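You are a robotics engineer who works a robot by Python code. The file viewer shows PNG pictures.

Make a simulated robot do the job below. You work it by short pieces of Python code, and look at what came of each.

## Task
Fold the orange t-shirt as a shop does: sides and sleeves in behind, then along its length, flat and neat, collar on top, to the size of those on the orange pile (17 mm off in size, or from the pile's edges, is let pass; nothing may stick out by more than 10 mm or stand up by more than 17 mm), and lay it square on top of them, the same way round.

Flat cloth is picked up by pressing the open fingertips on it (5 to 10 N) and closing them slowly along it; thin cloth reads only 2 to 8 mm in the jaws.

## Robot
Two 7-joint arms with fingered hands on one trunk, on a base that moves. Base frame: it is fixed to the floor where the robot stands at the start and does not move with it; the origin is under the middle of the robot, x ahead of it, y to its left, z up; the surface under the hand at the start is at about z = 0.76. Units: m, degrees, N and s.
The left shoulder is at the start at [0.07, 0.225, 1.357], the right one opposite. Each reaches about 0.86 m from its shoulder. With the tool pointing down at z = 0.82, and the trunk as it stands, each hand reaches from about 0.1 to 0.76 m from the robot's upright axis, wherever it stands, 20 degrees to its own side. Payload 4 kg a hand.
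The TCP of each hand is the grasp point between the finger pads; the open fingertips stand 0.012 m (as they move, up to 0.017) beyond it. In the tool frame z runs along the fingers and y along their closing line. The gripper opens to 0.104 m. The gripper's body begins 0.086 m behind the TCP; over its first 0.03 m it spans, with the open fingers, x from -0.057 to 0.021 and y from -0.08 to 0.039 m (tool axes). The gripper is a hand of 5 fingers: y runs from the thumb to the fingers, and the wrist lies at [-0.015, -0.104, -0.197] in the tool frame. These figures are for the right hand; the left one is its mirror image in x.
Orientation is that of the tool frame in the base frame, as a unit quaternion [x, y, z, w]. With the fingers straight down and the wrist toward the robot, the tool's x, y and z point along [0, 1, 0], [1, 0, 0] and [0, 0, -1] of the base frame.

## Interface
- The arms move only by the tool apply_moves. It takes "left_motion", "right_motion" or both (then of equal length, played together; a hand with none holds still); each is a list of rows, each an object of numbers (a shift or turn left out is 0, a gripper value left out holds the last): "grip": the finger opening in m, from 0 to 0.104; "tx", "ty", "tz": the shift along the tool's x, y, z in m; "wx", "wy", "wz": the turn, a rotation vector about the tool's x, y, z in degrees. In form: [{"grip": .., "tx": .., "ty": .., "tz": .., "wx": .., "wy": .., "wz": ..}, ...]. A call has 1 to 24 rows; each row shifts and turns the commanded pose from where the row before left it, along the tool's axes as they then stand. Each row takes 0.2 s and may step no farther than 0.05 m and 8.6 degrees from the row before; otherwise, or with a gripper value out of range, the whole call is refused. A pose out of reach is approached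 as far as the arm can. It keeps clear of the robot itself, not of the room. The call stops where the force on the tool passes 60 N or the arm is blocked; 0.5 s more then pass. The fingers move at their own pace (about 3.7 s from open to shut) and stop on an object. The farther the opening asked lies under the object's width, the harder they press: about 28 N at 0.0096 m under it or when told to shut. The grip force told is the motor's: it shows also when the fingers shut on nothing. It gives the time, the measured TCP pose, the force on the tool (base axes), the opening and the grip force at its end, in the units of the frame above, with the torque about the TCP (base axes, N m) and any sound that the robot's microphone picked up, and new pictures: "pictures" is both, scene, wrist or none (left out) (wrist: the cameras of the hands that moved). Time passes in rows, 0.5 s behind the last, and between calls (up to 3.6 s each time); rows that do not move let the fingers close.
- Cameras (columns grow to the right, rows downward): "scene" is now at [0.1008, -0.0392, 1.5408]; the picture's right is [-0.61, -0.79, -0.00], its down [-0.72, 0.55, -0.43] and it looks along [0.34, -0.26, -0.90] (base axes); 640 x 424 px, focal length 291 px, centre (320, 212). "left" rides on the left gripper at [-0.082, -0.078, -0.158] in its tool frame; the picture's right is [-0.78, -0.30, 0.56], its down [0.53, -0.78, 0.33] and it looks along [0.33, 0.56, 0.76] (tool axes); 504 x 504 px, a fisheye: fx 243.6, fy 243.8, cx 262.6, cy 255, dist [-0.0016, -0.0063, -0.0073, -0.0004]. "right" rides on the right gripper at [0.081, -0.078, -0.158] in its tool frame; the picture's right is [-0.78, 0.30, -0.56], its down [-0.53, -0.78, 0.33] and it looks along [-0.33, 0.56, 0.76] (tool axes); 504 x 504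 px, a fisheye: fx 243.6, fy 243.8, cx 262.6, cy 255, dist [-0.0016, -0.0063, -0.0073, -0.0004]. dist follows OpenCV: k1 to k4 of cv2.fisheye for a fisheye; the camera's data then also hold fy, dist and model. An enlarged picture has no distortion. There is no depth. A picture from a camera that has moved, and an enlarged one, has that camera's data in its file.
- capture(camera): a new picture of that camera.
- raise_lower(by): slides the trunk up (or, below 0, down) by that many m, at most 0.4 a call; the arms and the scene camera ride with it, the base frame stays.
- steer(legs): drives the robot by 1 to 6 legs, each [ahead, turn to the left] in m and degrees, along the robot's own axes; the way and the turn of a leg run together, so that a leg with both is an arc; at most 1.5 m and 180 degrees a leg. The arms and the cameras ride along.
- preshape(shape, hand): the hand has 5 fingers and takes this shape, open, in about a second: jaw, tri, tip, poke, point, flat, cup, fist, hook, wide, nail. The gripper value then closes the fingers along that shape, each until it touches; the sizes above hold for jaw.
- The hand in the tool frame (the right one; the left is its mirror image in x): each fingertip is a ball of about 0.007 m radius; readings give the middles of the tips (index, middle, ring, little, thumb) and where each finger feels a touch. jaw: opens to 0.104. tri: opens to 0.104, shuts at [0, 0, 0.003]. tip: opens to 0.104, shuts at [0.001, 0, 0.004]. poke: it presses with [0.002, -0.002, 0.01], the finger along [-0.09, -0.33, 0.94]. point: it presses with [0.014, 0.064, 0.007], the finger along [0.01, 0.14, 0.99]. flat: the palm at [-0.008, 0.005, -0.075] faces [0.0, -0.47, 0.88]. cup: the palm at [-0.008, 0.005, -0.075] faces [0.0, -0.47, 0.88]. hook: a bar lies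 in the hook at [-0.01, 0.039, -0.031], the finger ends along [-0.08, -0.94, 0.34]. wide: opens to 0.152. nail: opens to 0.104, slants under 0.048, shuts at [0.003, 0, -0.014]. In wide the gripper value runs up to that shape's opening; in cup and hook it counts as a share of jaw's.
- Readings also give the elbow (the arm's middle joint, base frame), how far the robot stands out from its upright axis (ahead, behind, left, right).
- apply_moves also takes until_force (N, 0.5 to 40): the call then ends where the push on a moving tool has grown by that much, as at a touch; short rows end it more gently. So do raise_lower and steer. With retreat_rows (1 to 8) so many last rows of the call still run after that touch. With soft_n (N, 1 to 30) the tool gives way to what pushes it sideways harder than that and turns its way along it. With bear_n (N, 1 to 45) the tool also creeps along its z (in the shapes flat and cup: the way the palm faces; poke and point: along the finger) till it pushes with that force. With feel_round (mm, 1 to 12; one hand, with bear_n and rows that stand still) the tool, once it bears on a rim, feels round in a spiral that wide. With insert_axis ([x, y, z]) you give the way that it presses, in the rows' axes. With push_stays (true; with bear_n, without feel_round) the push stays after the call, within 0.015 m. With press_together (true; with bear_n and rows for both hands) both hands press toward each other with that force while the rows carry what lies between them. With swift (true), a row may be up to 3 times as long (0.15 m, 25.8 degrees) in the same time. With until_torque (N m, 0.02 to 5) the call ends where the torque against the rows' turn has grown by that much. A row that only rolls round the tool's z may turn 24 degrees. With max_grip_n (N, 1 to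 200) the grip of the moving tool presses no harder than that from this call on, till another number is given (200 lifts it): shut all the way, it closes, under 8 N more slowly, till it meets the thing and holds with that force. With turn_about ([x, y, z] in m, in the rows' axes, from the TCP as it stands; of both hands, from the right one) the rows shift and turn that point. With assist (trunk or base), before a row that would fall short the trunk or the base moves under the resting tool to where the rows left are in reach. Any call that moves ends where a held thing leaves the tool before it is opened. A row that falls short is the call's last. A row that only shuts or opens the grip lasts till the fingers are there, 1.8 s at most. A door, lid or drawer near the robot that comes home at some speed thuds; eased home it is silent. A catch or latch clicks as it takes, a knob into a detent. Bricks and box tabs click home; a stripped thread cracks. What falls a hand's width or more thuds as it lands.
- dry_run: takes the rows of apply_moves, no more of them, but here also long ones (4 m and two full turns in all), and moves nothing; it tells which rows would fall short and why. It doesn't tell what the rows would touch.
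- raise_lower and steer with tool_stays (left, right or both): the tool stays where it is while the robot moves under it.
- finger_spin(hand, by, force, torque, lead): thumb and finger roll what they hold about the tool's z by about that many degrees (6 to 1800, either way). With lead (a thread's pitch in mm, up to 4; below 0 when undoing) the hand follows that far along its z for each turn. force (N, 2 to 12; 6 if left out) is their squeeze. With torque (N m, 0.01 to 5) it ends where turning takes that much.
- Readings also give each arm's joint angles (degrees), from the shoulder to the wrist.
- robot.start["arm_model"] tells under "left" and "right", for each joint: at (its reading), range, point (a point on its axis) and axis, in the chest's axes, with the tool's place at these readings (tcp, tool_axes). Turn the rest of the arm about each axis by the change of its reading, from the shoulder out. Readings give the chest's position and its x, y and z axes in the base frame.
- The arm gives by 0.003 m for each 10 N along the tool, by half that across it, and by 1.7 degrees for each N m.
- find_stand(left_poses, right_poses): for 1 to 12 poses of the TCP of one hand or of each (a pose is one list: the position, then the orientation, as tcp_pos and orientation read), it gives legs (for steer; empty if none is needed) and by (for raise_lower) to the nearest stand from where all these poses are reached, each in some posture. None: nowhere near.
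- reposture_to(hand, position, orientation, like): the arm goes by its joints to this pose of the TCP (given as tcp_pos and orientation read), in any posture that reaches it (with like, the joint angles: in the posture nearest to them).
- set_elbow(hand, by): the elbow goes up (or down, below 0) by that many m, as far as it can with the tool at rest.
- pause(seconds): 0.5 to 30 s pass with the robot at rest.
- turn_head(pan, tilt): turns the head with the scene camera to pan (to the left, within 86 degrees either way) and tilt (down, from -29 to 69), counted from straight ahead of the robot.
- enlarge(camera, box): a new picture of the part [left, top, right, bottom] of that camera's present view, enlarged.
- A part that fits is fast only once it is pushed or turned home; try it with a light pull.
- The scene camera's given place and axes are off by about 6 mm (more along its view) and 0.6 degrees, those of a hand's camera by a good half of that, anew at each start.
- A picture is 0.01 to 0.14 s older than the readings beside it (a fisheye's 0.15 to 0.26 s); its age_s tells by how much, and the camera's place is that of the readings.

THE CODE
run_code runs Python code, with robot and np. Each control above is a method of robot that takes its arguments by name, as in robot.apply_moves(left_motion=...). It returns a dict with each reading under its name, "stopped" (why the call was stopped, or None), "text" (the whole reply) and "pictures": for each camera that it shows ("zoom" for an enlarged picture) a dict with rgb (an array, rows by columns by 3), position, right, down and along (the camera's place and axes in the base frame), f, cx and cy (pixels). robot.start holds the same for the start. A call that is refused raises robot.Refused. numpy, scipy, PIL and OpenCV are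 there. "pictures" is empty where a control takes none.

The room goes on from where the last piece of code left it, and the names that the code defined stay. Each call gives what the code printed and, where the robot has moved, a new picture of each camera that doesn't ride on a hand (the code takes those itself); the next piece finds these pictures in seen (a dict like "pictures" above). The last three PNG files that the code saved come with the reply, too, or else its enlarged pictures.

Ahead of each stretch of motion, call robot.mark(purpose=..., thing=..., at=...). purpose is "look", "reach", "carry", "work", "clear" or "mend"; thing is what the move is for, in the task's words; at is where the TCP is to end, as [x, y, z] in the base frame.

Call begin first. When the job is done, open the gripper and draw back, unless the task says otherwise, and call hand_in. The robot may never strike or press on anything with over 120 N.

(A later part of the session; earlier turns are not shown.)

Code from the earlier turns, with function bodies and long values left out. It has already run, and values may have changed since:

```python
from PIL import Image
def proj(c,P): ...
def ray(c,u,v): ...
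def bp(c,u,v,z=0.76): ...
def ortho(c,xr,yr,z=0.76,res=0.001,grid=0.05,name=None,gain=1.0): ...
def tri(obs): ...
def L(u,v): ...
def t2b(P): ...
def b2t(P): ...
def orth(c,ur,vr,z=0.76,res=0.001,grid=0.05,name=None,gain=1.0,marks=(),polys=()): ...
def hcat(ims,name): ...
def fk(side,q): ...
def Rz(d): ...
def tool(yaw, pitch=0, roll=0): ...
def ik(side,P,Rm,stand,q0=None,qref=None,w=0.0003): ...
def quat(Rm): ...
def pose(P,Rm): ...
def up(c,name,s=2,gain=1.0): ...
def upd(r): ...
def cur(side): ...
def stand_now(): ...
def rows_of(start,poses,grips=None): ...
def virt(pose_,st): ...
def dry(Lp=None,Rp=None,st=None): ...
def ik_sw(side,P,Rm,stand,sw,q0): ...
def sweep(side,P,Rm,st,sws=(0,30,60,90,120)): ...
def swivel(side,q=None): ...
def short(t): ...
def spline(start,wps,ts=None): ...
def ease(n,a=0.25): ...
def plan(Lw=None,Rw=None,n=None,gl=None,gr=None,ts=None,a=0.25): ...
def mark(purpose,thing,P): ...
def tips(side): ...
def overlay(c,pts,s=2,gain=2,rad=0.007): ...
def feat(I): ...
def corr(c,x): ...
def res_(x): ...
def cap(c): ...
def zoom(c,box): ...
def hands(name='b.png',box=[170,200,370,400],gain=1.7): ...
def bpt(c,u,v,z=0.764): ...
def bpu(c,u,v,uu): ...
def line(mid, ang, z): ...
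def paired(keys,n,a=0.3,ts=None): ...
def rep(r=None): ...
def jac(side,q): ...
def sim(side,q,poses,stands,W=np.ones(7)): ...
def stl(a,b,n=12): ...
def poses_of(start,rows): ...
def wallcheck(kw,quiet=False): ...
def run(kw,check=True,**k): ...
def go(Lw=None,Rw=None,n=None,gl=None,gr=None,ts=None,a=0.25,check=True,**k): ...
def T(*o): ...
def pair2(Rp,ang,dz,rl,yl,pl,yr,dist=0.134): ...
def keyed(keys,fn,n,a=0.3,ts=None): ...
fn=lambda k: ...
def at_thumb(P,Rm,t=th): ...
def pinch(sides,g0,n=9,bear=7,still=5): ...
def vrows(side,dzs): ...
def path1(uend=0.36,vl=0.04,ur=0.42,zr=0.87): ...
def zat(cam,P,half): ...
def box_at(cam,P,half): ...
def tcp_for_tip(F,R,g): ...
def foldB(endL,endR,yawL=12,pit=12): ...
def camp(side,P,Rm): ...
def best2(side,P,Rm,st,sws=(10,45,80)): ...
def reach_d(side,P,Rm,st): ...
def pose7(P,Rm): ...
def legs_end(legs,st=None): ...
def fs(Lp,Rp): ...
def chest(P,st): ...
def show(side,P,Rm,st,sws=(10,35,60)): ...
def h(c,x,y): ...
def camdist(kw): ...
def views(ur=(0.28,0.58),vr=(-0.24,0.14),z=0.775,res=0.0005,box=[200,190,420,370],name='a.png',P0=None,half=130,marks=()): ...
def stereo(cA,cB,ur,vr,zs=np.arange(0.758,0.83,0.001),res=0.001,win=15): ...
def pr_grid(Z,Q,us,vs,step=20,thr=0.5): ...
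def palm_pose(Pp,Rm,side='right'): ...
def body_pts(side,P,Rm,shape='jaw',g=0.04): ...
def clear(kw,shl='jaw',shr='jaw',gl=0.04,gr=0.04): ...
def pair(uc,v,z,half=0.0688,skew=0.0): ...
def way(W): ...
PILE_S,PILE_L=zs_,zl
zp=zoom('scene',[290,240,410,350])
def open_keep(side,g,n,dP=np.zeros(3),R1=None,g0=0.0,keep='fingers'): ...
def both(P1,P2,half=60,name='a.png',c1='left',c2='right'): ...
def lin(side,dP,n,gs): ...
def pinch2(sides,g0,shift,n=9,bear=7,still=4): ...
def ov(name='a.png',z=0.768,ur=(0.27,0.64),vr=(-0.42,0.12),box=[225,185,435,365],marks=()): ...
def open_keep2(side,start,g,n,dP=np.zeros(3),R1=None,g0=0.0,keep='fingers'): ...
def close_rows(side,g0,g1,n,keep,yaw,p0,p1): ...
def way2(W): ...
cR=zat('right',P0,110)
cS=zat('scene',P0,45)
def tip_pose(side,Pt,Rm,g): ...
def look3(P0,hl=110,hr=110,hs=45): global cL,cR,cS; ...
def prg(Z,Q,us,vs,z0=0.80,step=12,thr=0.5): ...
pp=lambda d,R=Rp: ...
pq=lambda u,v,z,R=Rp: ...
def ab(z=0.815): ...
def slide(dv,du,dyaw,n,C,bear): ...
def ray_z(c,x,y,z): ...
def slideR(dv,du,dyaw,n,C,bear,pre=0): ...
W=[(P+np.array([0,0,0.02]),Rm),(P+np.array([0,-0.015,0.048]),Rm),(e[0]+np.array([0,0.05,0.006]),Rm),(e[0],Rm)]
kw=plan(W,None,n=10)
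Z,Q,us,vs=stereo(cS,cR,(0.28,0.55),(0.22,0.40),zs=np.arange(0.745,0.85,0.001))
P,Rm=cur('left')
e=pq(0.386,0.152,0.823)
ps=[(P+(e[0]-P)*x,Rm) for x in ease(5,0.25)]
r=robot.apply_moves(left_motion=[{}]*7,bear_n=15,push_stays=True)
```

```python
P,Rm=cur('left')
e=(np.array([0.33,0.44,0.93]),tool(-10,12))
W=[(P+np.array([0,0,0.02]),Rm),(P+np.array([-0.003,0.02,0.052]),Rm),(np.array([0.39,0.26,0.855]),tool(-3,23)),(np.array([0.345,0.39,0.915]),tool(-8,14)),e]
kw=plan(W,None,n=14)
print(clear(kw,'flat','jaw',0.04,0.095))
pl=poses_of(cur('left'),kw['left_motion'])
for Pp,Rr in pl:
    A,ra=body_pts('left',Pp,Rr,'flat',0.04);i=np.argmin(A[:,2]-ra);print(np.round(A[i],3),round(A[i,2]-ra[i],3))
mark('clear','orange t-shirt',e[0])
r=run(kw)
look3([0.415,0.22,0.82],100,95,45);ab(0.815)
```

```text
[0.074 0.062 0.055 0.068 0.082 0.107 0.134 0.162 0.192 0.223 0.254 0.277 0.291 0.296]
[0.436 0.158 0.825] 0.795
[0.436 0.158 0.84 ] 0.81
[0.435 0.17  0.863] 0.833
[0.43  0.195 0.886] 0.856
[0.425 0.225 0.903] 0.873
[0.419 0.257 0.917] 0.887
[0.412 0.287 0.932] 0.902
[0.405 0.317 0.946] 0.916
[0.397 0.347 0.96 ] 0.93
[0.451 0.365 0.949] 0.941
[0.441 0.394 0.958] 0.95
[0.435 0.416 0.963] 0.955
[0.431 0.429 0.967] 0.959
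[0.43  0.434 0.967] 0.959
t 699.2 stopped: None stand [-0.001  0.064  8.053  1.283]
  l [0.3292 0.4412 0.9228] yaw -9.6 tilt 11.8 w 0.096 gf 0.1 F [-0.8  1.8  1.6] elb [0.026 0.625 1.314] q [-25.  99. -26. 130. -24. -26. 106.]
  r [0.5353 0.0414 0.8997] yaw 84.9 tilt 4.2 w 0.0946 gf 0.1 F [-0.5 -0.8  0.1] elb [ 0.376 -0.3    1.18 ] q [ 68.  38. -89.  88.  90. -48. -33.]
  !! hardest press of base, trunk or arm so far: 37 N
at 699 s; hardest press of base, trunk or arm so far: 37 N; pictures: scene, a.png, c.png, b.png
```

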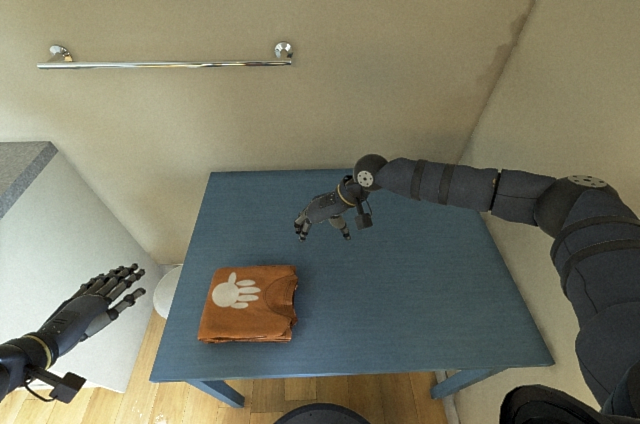

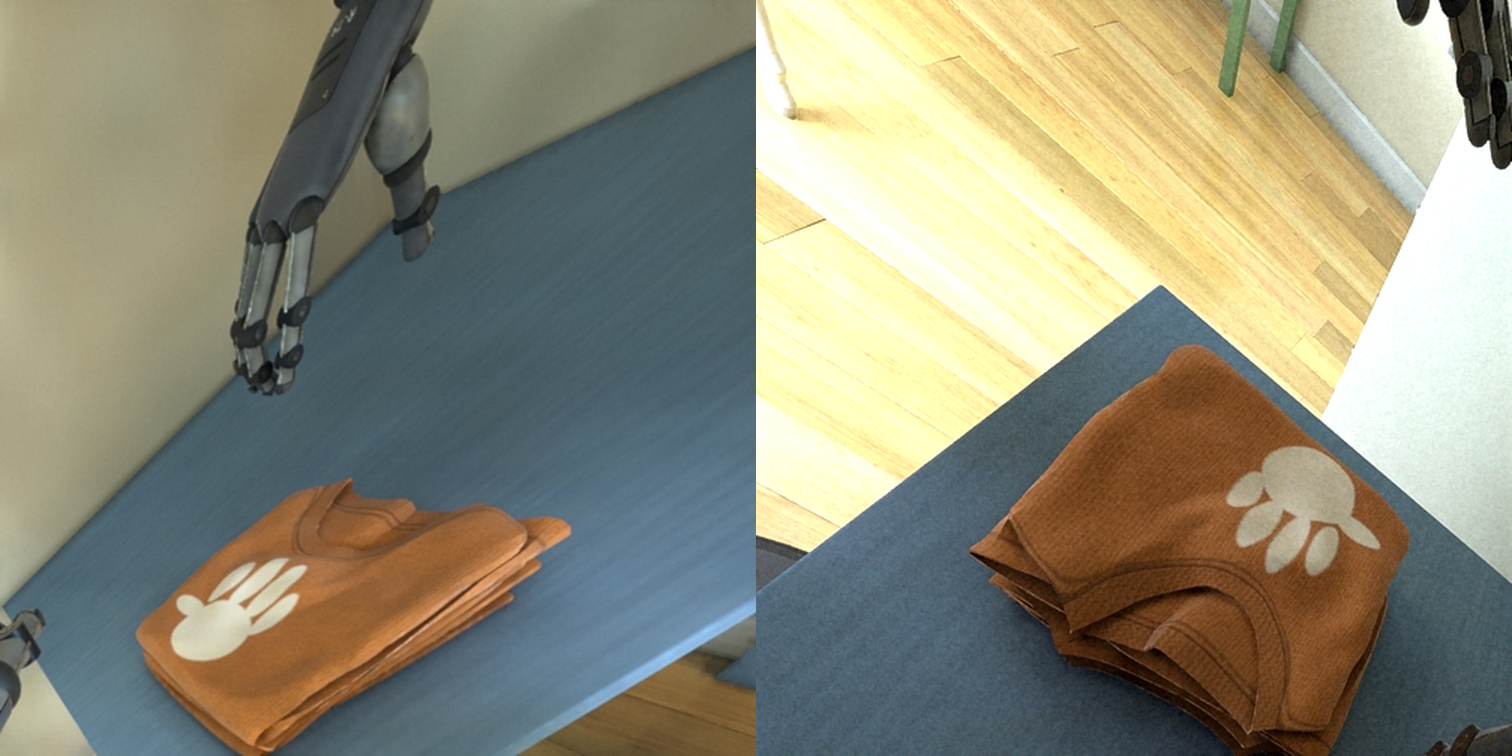

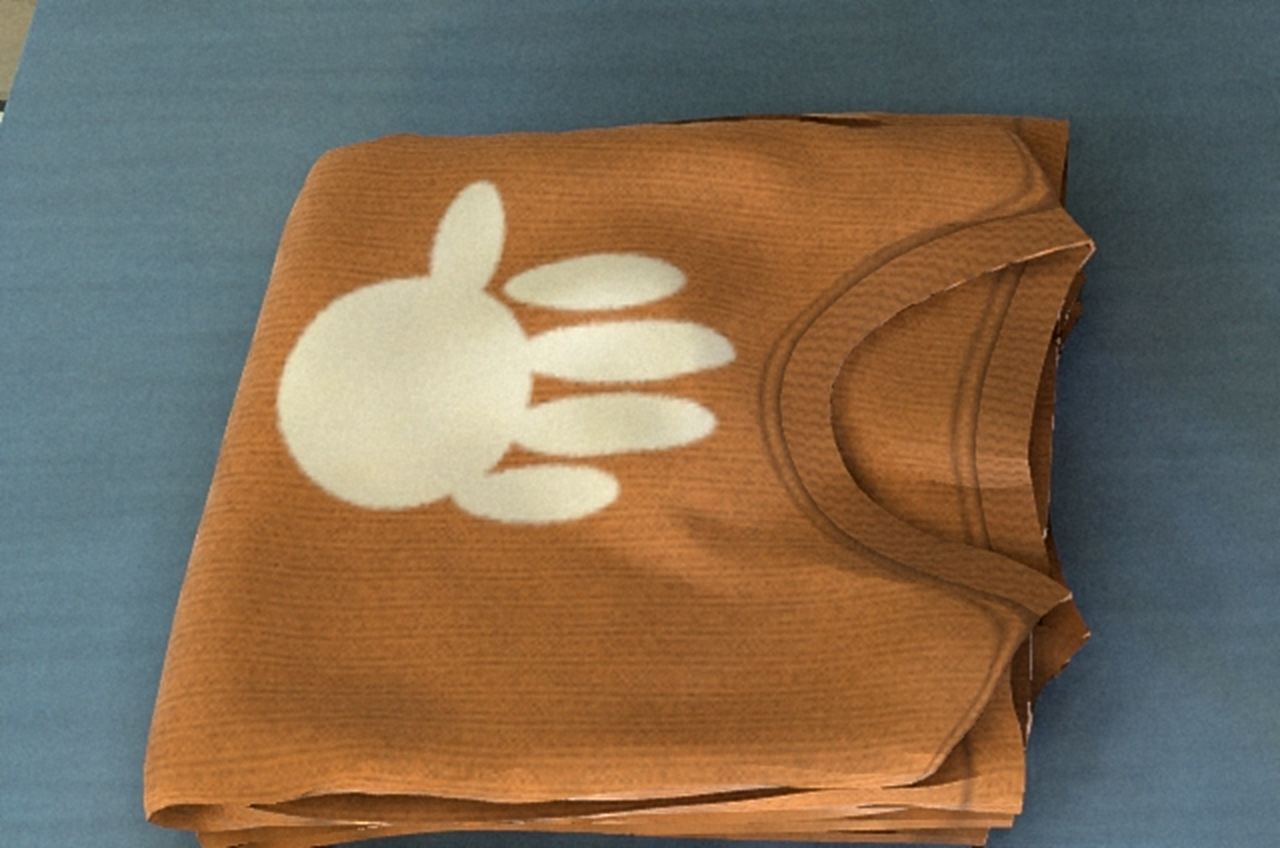

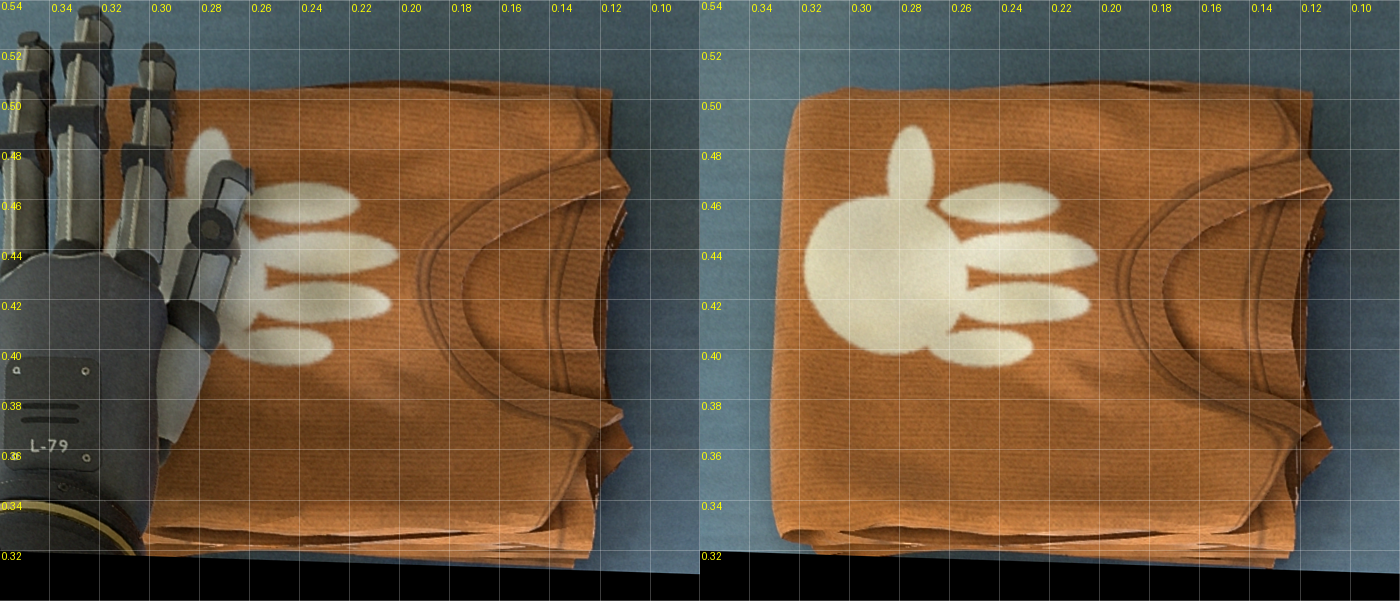

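```python
cL2=zat('left',[0.40,0.235,0.81],68);cR2=zat('right',[0.42,0.19,0.81],95);cS2=zat('scene',[0.41,0.22,0.81],50)
print(cL2['rgb'].shape,cR2['rgb'].shape)
up(cL2,'a.png',2,1.2);up(cR2,'c.png',2,1.5)
Is=[orth(c,(0.29,0.54),(0.08,0.36),z=0.815,res=0.0005,grid=0.02,gain=g) for c,g in((cS2,1.2),(cL2,1.2),(cR2,1.5))]
J=Image.new('RGB',(Is[0].width*3,Is[0].height));[J.paste(x,(i*Is[0].width,0)) for i,x in enumerate(Is)];J.save('b.png')
for nm,a,b in(('S-R',cS2,cR2),('S-L',cS2,cL2),('L-R',cL2,cR2)):
    print(nm);Z,Q,us,vs=stereo(a,b,(0.32,0.51),(0.10,0.34),zs=np.arange(0.795,0.85,0.001));prg(Z,Q,us,vs,step=12,thr=0.6)
for c in(cS2,cL2,cR2):print(np.round(b2t(np.array(c['position'])),3))
```

```text
(504, 504, 3) (504, 504, 3)
S-R
   u\v 0.334 0.322 0.310 0.298 0.286 0.274 0.262 0.250 0.238 0.226 0.214 0.202 0.190 0.178 0.166 0.154 0.142 0.130 0.118 0.106
 0.504     .     .     .     .     .     .     .     .     .    21    18    18    19    19    16     .     .     .     .    39
 0.492     .     .     .     .     .    28     .     .     .     .     .     .    20    19    18     .     .    18    -5     .
 0.480     .     .     .     .    29    29    29    29    28    29    29    27    25     .     .    18    17    19    19     .
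 0.468     .    26     .    25    28    28    28    26    28    28    29     .     .    22    15    17    17    17    17    17
 0.456     .     .    29    23    26    27    28    27    28    28    28    29     .    21    31    10    14    14    13     .
 0.444    16     .    30    31    26    27    28    28    27    27    29    28    23    23    20    11    15    14    12     .
 0.432    17     .    28    28     .     .    28    24    24    25    27    26    23    21    20    18    18    15    14     .
 0.420     .     .    26    24     .     .    24    23    23    25    27    27    22    19    18     .    20    16    16     .
 0.408     .     .    24    22    20    20    20    20    -5    25    26    27     .    18    14    11     .    16     .     .
 0.396     .     .    22    20    19    20    20    19    21    25    47    22    19    -5    12    10    10     .     .     .
 0.384     .     .     .     .    20    21    20    19    19    21    21    21    20     .    -5    -4    -4    12     .     .
 0.372     .     .     .     .     .     .     .     .     .    21    21    20    20    20    21    21    20     .     .     .
 0.360     .     .     .     .     .     .     .     .     .     .     .     .     .     .    20    22    22    19     .    -5
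 0.348     .     .    26    26     .    24    24     .     .     .    24    22    21    21    21    22    22    13     .     .
 0.336     .     .     .     .     .     .     .    23    23    23    23    22    22    21     .     .    12    14    15     .
 0.324     .     .     .     .     .     .    23    22    22    23    22    22     .     .     9    10    12     .     .     .
S-L
   u\v 0.334 0.322 0.310 0.298 0.286 0.274 0.262 0.250 0.238 0.226 0.214 0.202 0.190 0.178 0.166 0.154 0.142 0.130 0.118 0.106
 0.504     .     .     .     .     .     .    20    22    22    23    23    21    19    19    19    11     .     .     .     .
 0.492     .     .     .     .     .     .     .     .     .    24    23    43    20    19    19     .     .    16     .     .
 0.480     .     .     .     .     .    23    23    24    24    24    23    18     .     .    20    16    15    16     .     .
 0.468     .     .     .     .    20    20    20    25    26    25    24     .    16    17    16    16    15    14    15     .
 0.456     .     .     .    23    21    20    22    25    26    25    23    23     .    16    14     6    13    13     5     .
 0.444     .     .    18    24    22    22    23    24    25    25    25    24     .    16    13    11    24     .     6     .
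 0.432     .     .    18    19     .    15    18    19    20    22    24    21     .    15    13    38     .     .     .     .
 0.420    -4    18    18    17    13    13    14    17    20    22    23    22     .    14    13    14    15     .     .     .
 0.408    -2    37    16    15    15    15    14    16    19    21    22    21     .     .     .     7     .     .     .     .
 0.396     0     .    15    15    15    15    15    15    16    20    19    17    14     .     .     .     4     4     .     .
 0.384     2     .    16    15    15    15    15    15    15    16    17    17    14    12    19     .     .     .    -4     .
 0.372     4     .    18    15    15    16    16    16    17    17    17    15    15    15    16    15    15     .     .     .
 0.360     5     .    19    16    15    16    17    18     .    18    18    17    15    15    15    17    17     .     .     .
 0.348     5     .    20    20    19    18    18    20    20    20    19    18    16    15    16    17    17     .     .     .
 0.336     4    12    18    11    11    12    12    12    12    12    11    10     8     8    14    17    16     .     .     .
 0.324     .    12     7     8    11    12    13    13    13    11    10     8     7     8    37     .    44     .     .     .
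L-R
   u\v 0.334 0.322 0.310 0.298 0.286 0.274 0.262 0.250 0.238 0.226 0.214 0.202 0.190 0.178 0.166 0.154 0.142 0.130 0.118 0.106
 0.504     .     .     .     .     .     .     .     .     .    23    22    20    19    19    18    18    17    43     .     .
 0.492     .     .     .     .     .     .     .     .     .    23     .     .     .    19     .     .    43    16    16     .
 0.480     .     0     1     .     .    26    26    26    26    25    25    20     .     .     .    17    16     .     .     .
 0.468     .     .     .     .    24    25    25    26    27    27    26     .     .    18    16    17    16    16     .     .
 0.456    11     .     .    23    24    24    25    26    27    26    26     .    18    18    17    18    14    16     .     .
 0.444    11    11     .    24    24    25    26    26    26    26    27     .     .    18    15    18     .     .     .     .
 0.432     .     .    24     .     .     .    26    22    22    24    26    23     .    16    16     .     .     .     .     .
 0.420     .    23    23    21     .     .    21    21    22    24    25    25     .    16     .     .     .     .     .     .
 0.408     .    22    21    19    18    18    17    18     1    24    25    24     .    -5     .     .     .     .     .     .
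 0.396     .     .    19    18    18    18    18    18     1    38    22    19     .     .     .     .     .     .     .     .
 0.384     .     .     .    18    18    18    18    18    18    19    20    19    17    19    18     4     .     .     .     .
 0.372     .     .     .     .     .     .     .     .     .    19    19    18    17    18    19    19    18     5     .     .
 0.360     .     .     .     .     .     .    21     .    47     .     .     .     .     .     .    19     .     .     .     .
 0.348     .     .    24     .     .    22     .     .     .     .    22    21     .     .     .     .    17     .     .     .
 0.336     .     .     .     .     .     .     .     .    22    24    24    20    20    19    18     .     .     .     .     .
 0.324     .     .    21     .    47    47    20    20    20    21    20    20    20     .     .     .     .     .     .     .
[0.122 0.065 1.491]
[0.208 0.384 1.064]
[ 0.444 -0.021  1.063]
at 699 s; hardest press of base, trunk or arm so far: 37 N; pictures: a.png, c.png, b.png
```

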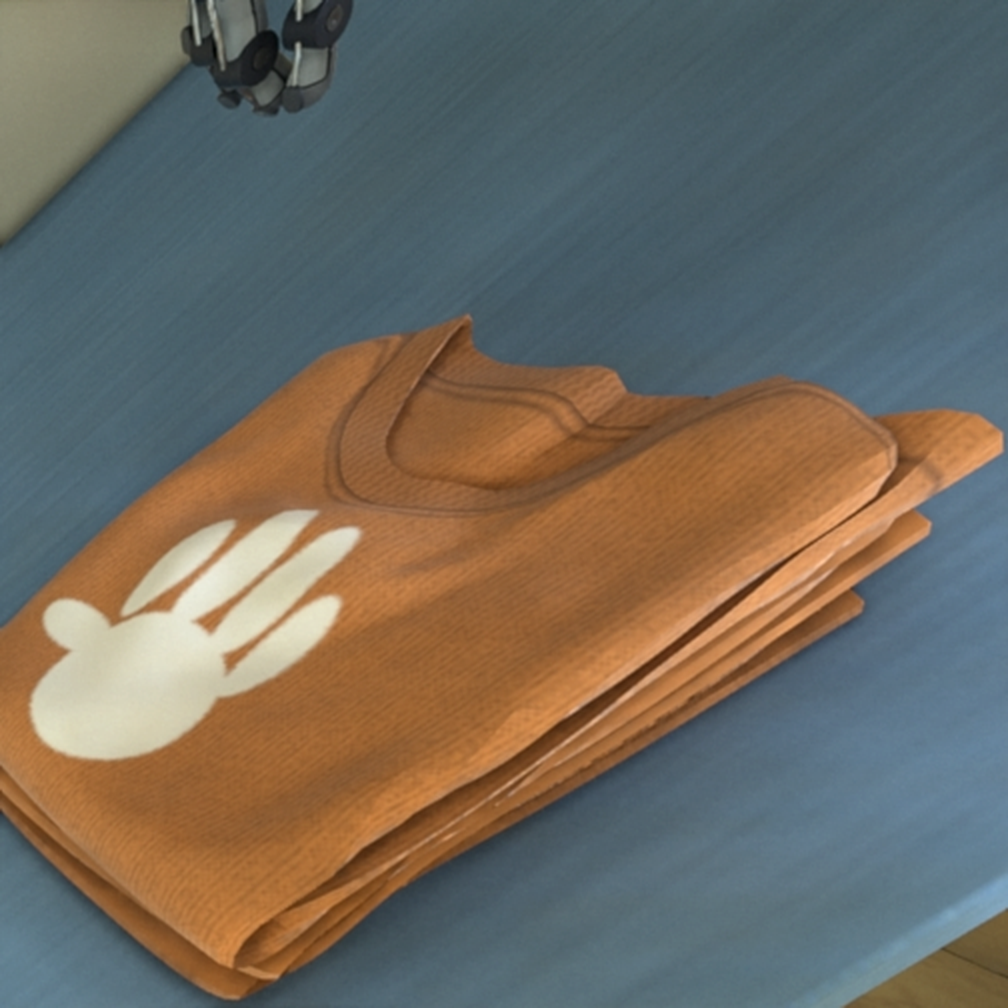

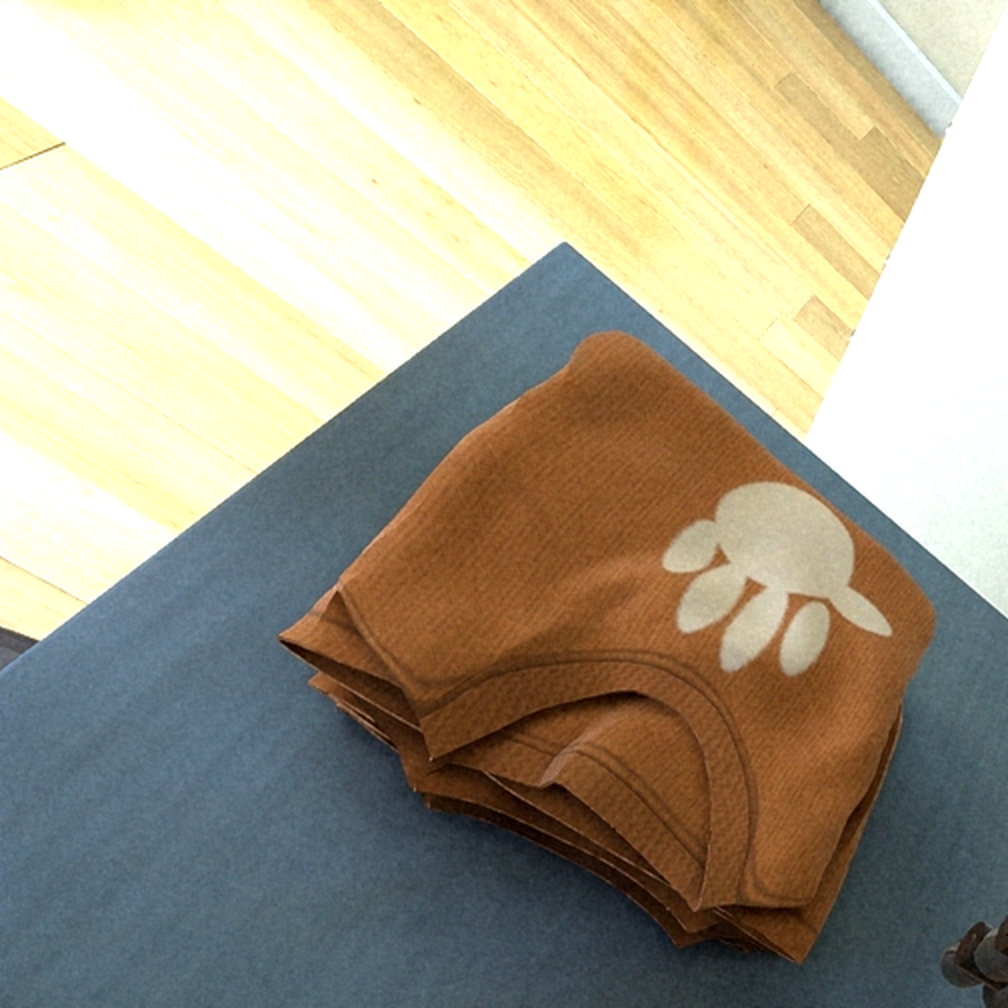

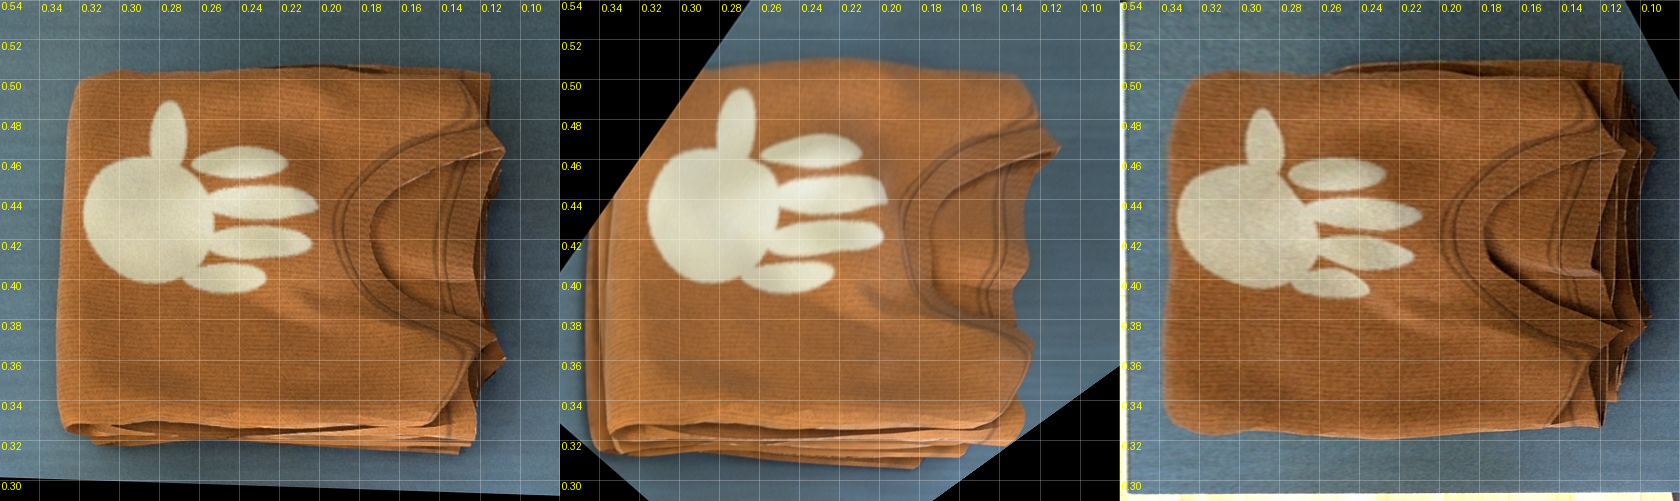

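```python
pts={'near tip':((1072,598),(433,760)),'far tip':((1095,247),(697,912)),'pile near tip':((1090,634),(413,790)),'near hem':((1022,812),(279,636)),'near shoulder':((928,780),(338,587)),'far hem':((1069,121),(801,962)),'far shoulder':((1012,128),(812,903)),'pile near hem':((1013,826),(308,682))}
for k,(a,b) in pts.items():
    P,_,e=T(h(cS,*a),h(cR2,*b));print(k,np.round(P,4),e)
print('table corner',T((cap('scene'),149.5,381),h(cR2,566,242)))
cR3=zat('right',[0.35,0.125,0.80],40);cR4=zat('right',[0.49,0.12,0.80],45)
J=Image.new('RGB',(1612,806));J.paste(up(cR3,None,1.6,1.7),(0,0));J.paste(up(cR4,None,1.6,1.7),(806,0));J.save('a.png')
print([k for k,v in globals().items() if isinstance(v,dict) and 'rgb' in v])
```

```text
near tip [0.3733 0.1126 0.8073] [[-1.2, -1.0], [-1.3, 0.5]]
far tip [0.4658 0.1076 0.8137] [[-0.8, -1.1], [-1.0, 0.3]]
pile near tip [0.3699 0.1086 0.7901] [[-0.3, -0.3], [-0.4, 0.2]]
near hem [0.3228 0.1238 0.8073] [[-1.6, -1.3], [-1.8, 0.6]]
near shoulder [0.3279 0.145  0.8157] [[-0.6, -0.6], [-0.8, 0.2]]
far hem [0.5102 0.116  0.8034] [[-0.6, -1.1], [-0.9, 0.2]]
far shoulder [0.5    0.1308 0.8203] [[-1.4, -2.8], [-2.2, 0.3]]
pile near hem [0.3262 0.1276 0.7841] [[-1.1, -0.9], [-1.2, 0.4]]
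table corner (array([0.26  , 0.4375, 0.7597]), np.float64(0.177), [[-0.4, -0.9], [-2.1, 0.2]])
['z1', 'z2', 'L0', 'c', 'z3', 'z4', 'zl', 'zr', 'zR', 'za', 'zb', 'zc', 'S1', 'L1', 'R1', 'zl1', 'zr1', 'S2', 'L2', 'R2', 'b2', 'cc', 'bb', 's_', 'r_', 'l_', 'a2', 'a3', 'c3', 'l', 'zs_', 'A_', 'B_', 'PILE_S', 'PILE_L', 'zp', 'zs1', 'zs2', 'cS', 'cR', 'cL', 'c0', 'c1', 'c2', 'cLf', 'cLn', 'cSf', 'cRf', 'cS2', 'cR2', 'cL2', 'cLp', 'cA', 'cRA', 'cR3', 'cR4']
at 699 s; hardest press of base, trunk or arm so far: 37 N; pictures: a.png
```

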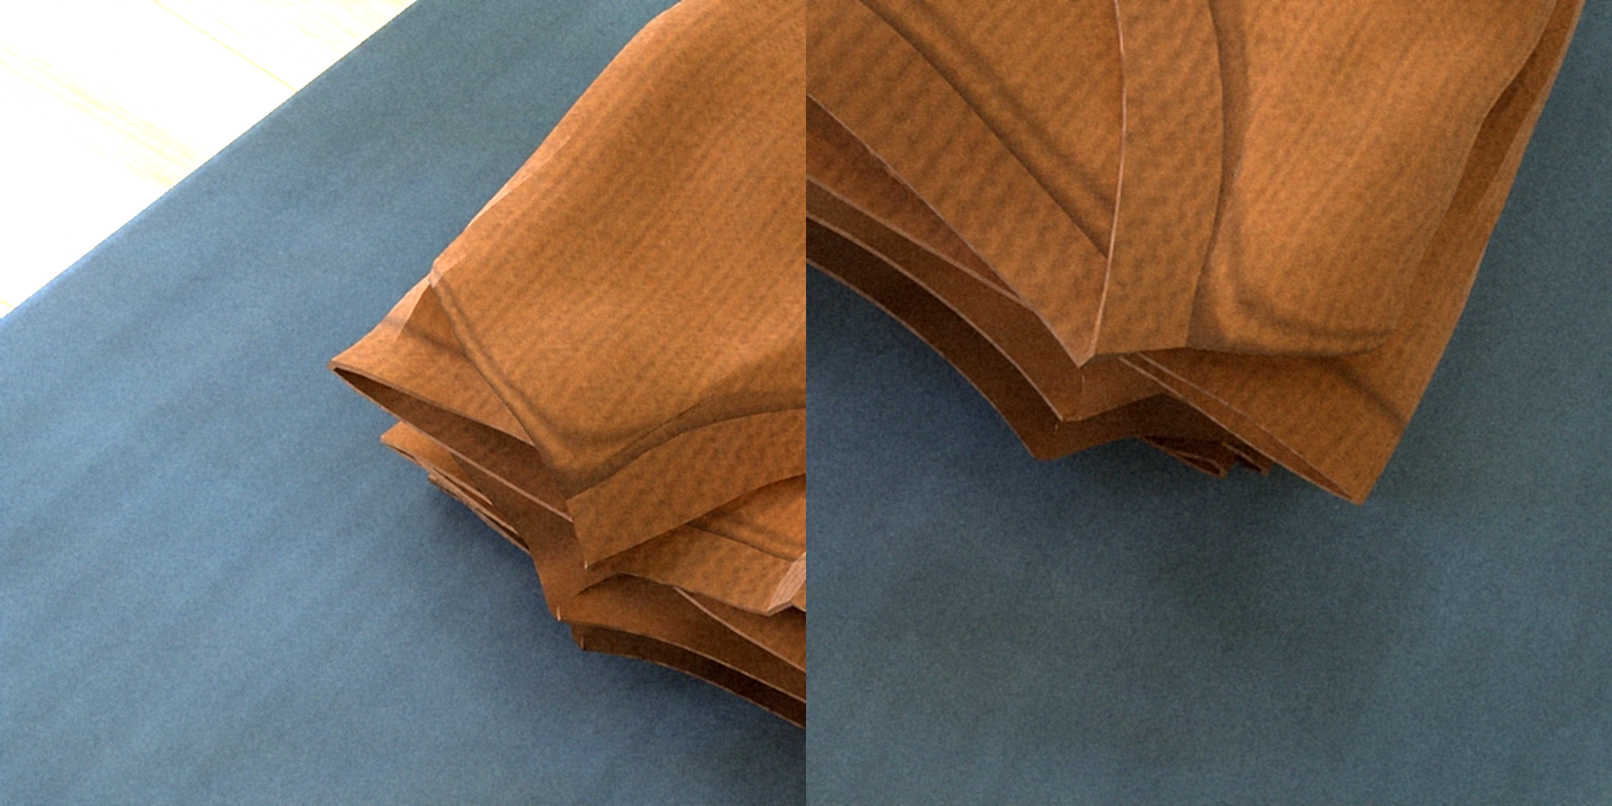

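```python
Is=[orth(c,(0.29,0.54),(0.08,0.36),z=0.789,res=0.0005,grid=0.02,gain=g) for c,g in((PILE_S,1.3),(PILE_L,1.3),(zp,1.3))]
J=Image.new('RGB',(Is[0].width*3,Is[0].height));[J.paste(x,(i*Is[0].width,0)) for i,x in enumerate(Is)];J.save('b.png')
up(PILE_S,'a.png',2,1.3);up(PILE_L,'c.png',2,1.3)
for c in(PILE_S,PILE_L,zp):print(np.round(b2t(np.array(c['position'])),3))
```

```text
[0.122 0.077 1.485]
[0.274 0.099 1.172]
[0.122 0.077 1.485]
at 699 s; hardest press of base, trunk or arm so far: 37 N; pictures: b.png, a.png, c.png
```

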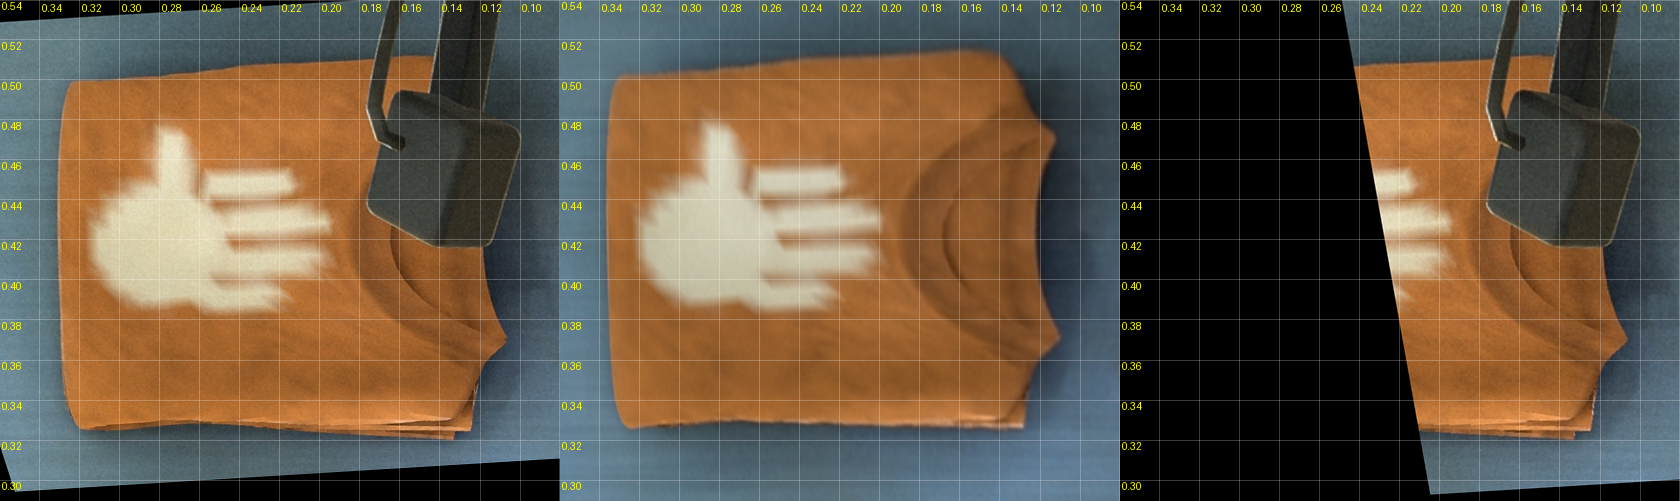

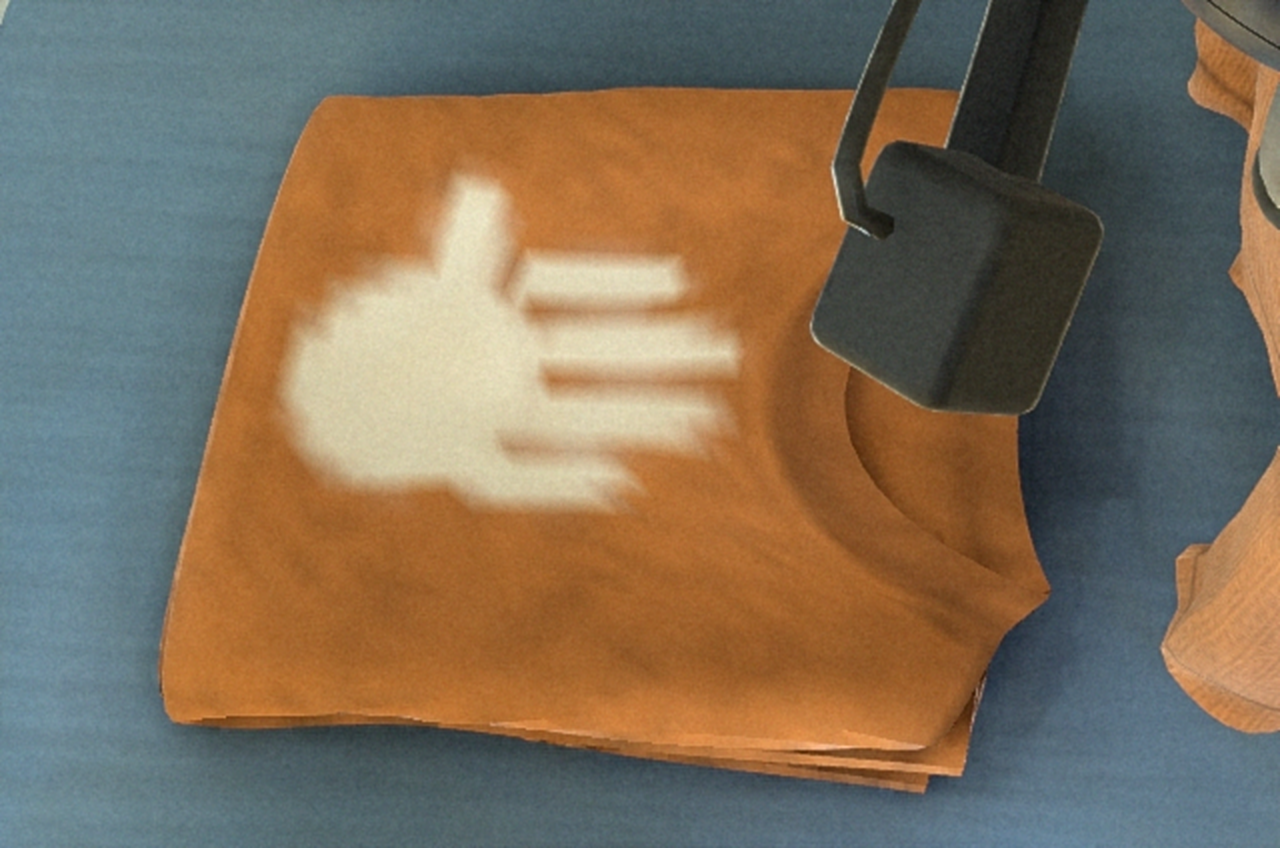

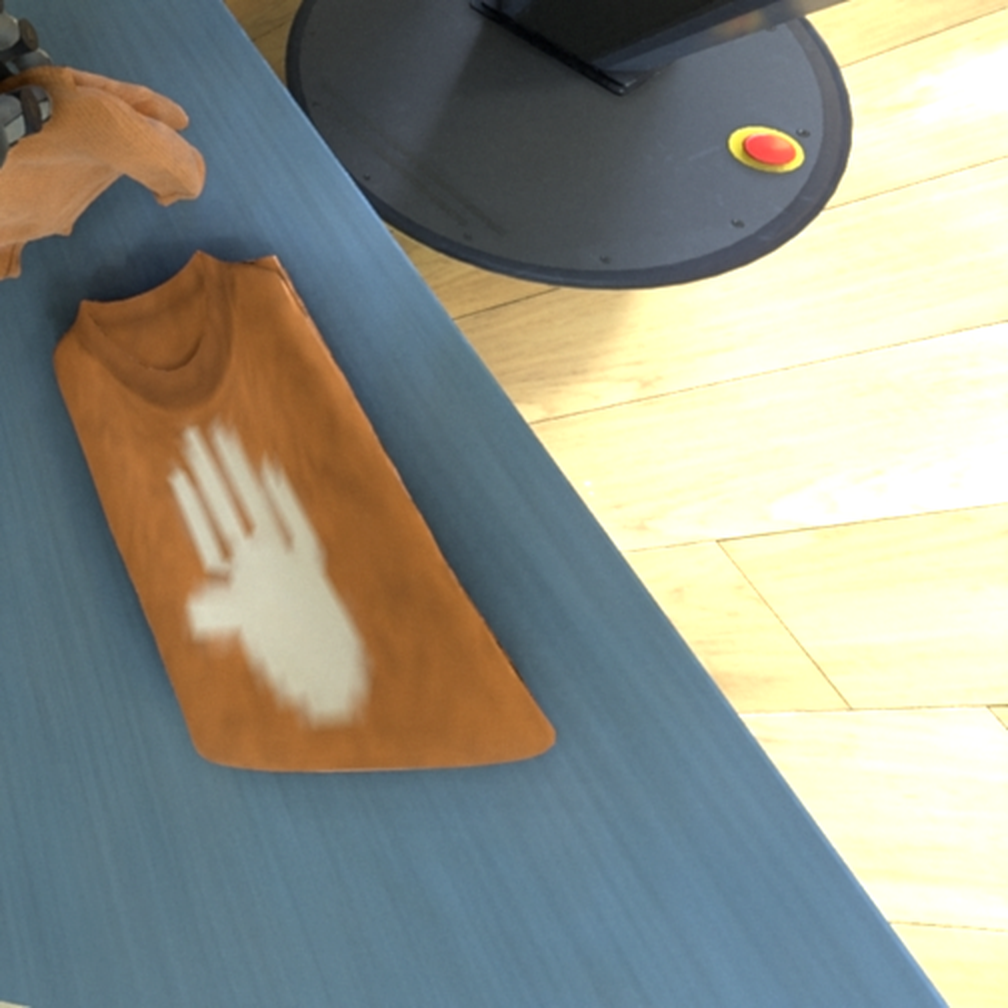

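```python
cA=cS
P,Rm=cur('right');Rn=tool(90,-12)
Pe=tip_pose('right',[0.441,0.295,0.822],Rn,0.095)
W=[(np.array([0.505,0.11,0.895]),tool(87,-7)),(Pe[0]+np.array([0.015,-0.04,0.048]),Rn),(Pe[0]+np.array([0.001,-0.002,0.022]),Rn),Pe]
kw=plan(None,W,n=12)
pr=poses_of(cur('right'),kw['right_motion']);print(np.round([p[0] for p in pr],3))
cl=clear(kw,'flat','jaw',0.04,0.095);print(cl);assert cl.min()>0.02
mark('mend','orange t-shirt',Pe[0])
r=run(kw)
print(np.round(tips('right'),3))
slideR(0.011,-0.001,0,7,(0.45,0.30),14,pre=5)
look3([0.415,0.22,0.82],80,110,45);ab(0.815)
```

```text
[[0.534 0.046 0.899]
 [0.528 0.059 0.899]
 [0.519 0.08  0.897]
 [0.507 0.105 0.895]
 [0.495 0.13  0.893]
 [0.481 0.155 0.892]
 [0.467 0.179 0.889]
 [0.456 0.203 0.885]
 [0.446 0.23  0.873]
 [0.442 0.241 0.856]
 [0.441 0.242 0.842]
 [0.441 0.243 0.837]]
[0.293 0.279 0.255 0.227 0.199 0.171 0.145 0.121 0.101 0.101 0.106 0.108]
  pred elbow min v -0.297 z 1.143, wrist min v -0.044 [ 65.   4. -98.  73.  73. -50. -10.]
t 701.9 stopped: None stand [-0.001  0.064  8.064  1.282]
  l [0.3292 0.4412 0.9226] yaw -9.6 tilt 11.8 w 0.096 gf 0.0 F [-0.1  1.5  0.5] elb [0.026 0.625 1.314] q [-25.  99. -26. 130. -24. -26. 106.]
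  r [0.4409 0.243  0.8365] yaw 90.0 tilt 11.8 w 0.0946 gf 0.0 F [ 0.8 -1.   1.9] elb [ 0.396 -0.111  1.141] q [ 65.   4. -98.  73.  72. -50. -10.]
  !! hardest press of base, trunk or arm so far: 37 N
[[0.434 0.297 0.821]
 [0.452 0.298 0.822]
 [0.468 0.299 0.825]
 [0.485 0.301 0.843]
 [0.441 0.188 0.846]]
t 705.0 stopped: None stand [-0.002  0.062  8.053  1.282]
  l [0.3282 0.4396 0.9238] yaw -9.7 tilt 11.9 w 0.096 gf 0.0 F [-0.   1.5  0.6] elb [0.026 0.625 1.314] q [-25.  99. -26. 130. -24. -26. 106.]
  r [0.4407 0.2499 0.8291] yaw 89.8 tilt 10.4 w 0.0938 gf 0.1 F [-0.7 -8.4 15.7] elb [ 0.392 -0.106  1.133] q [ 64.   3. -97.  71.  72. -48. -11.]
  !! hardest press of base, trunk or arm so far: 37 N
[[0.435 0.303 0.815]
 [0.451 0.301 0.815]
 [0.468 0.306 0.819]
 [0.484 0.307 0.837]
 [0.44  0.193 0.837]]
at 705 s; hardest press of base, trunk or arm so far: 37 N; pictures: scene, a.png, c.png, b.png
```

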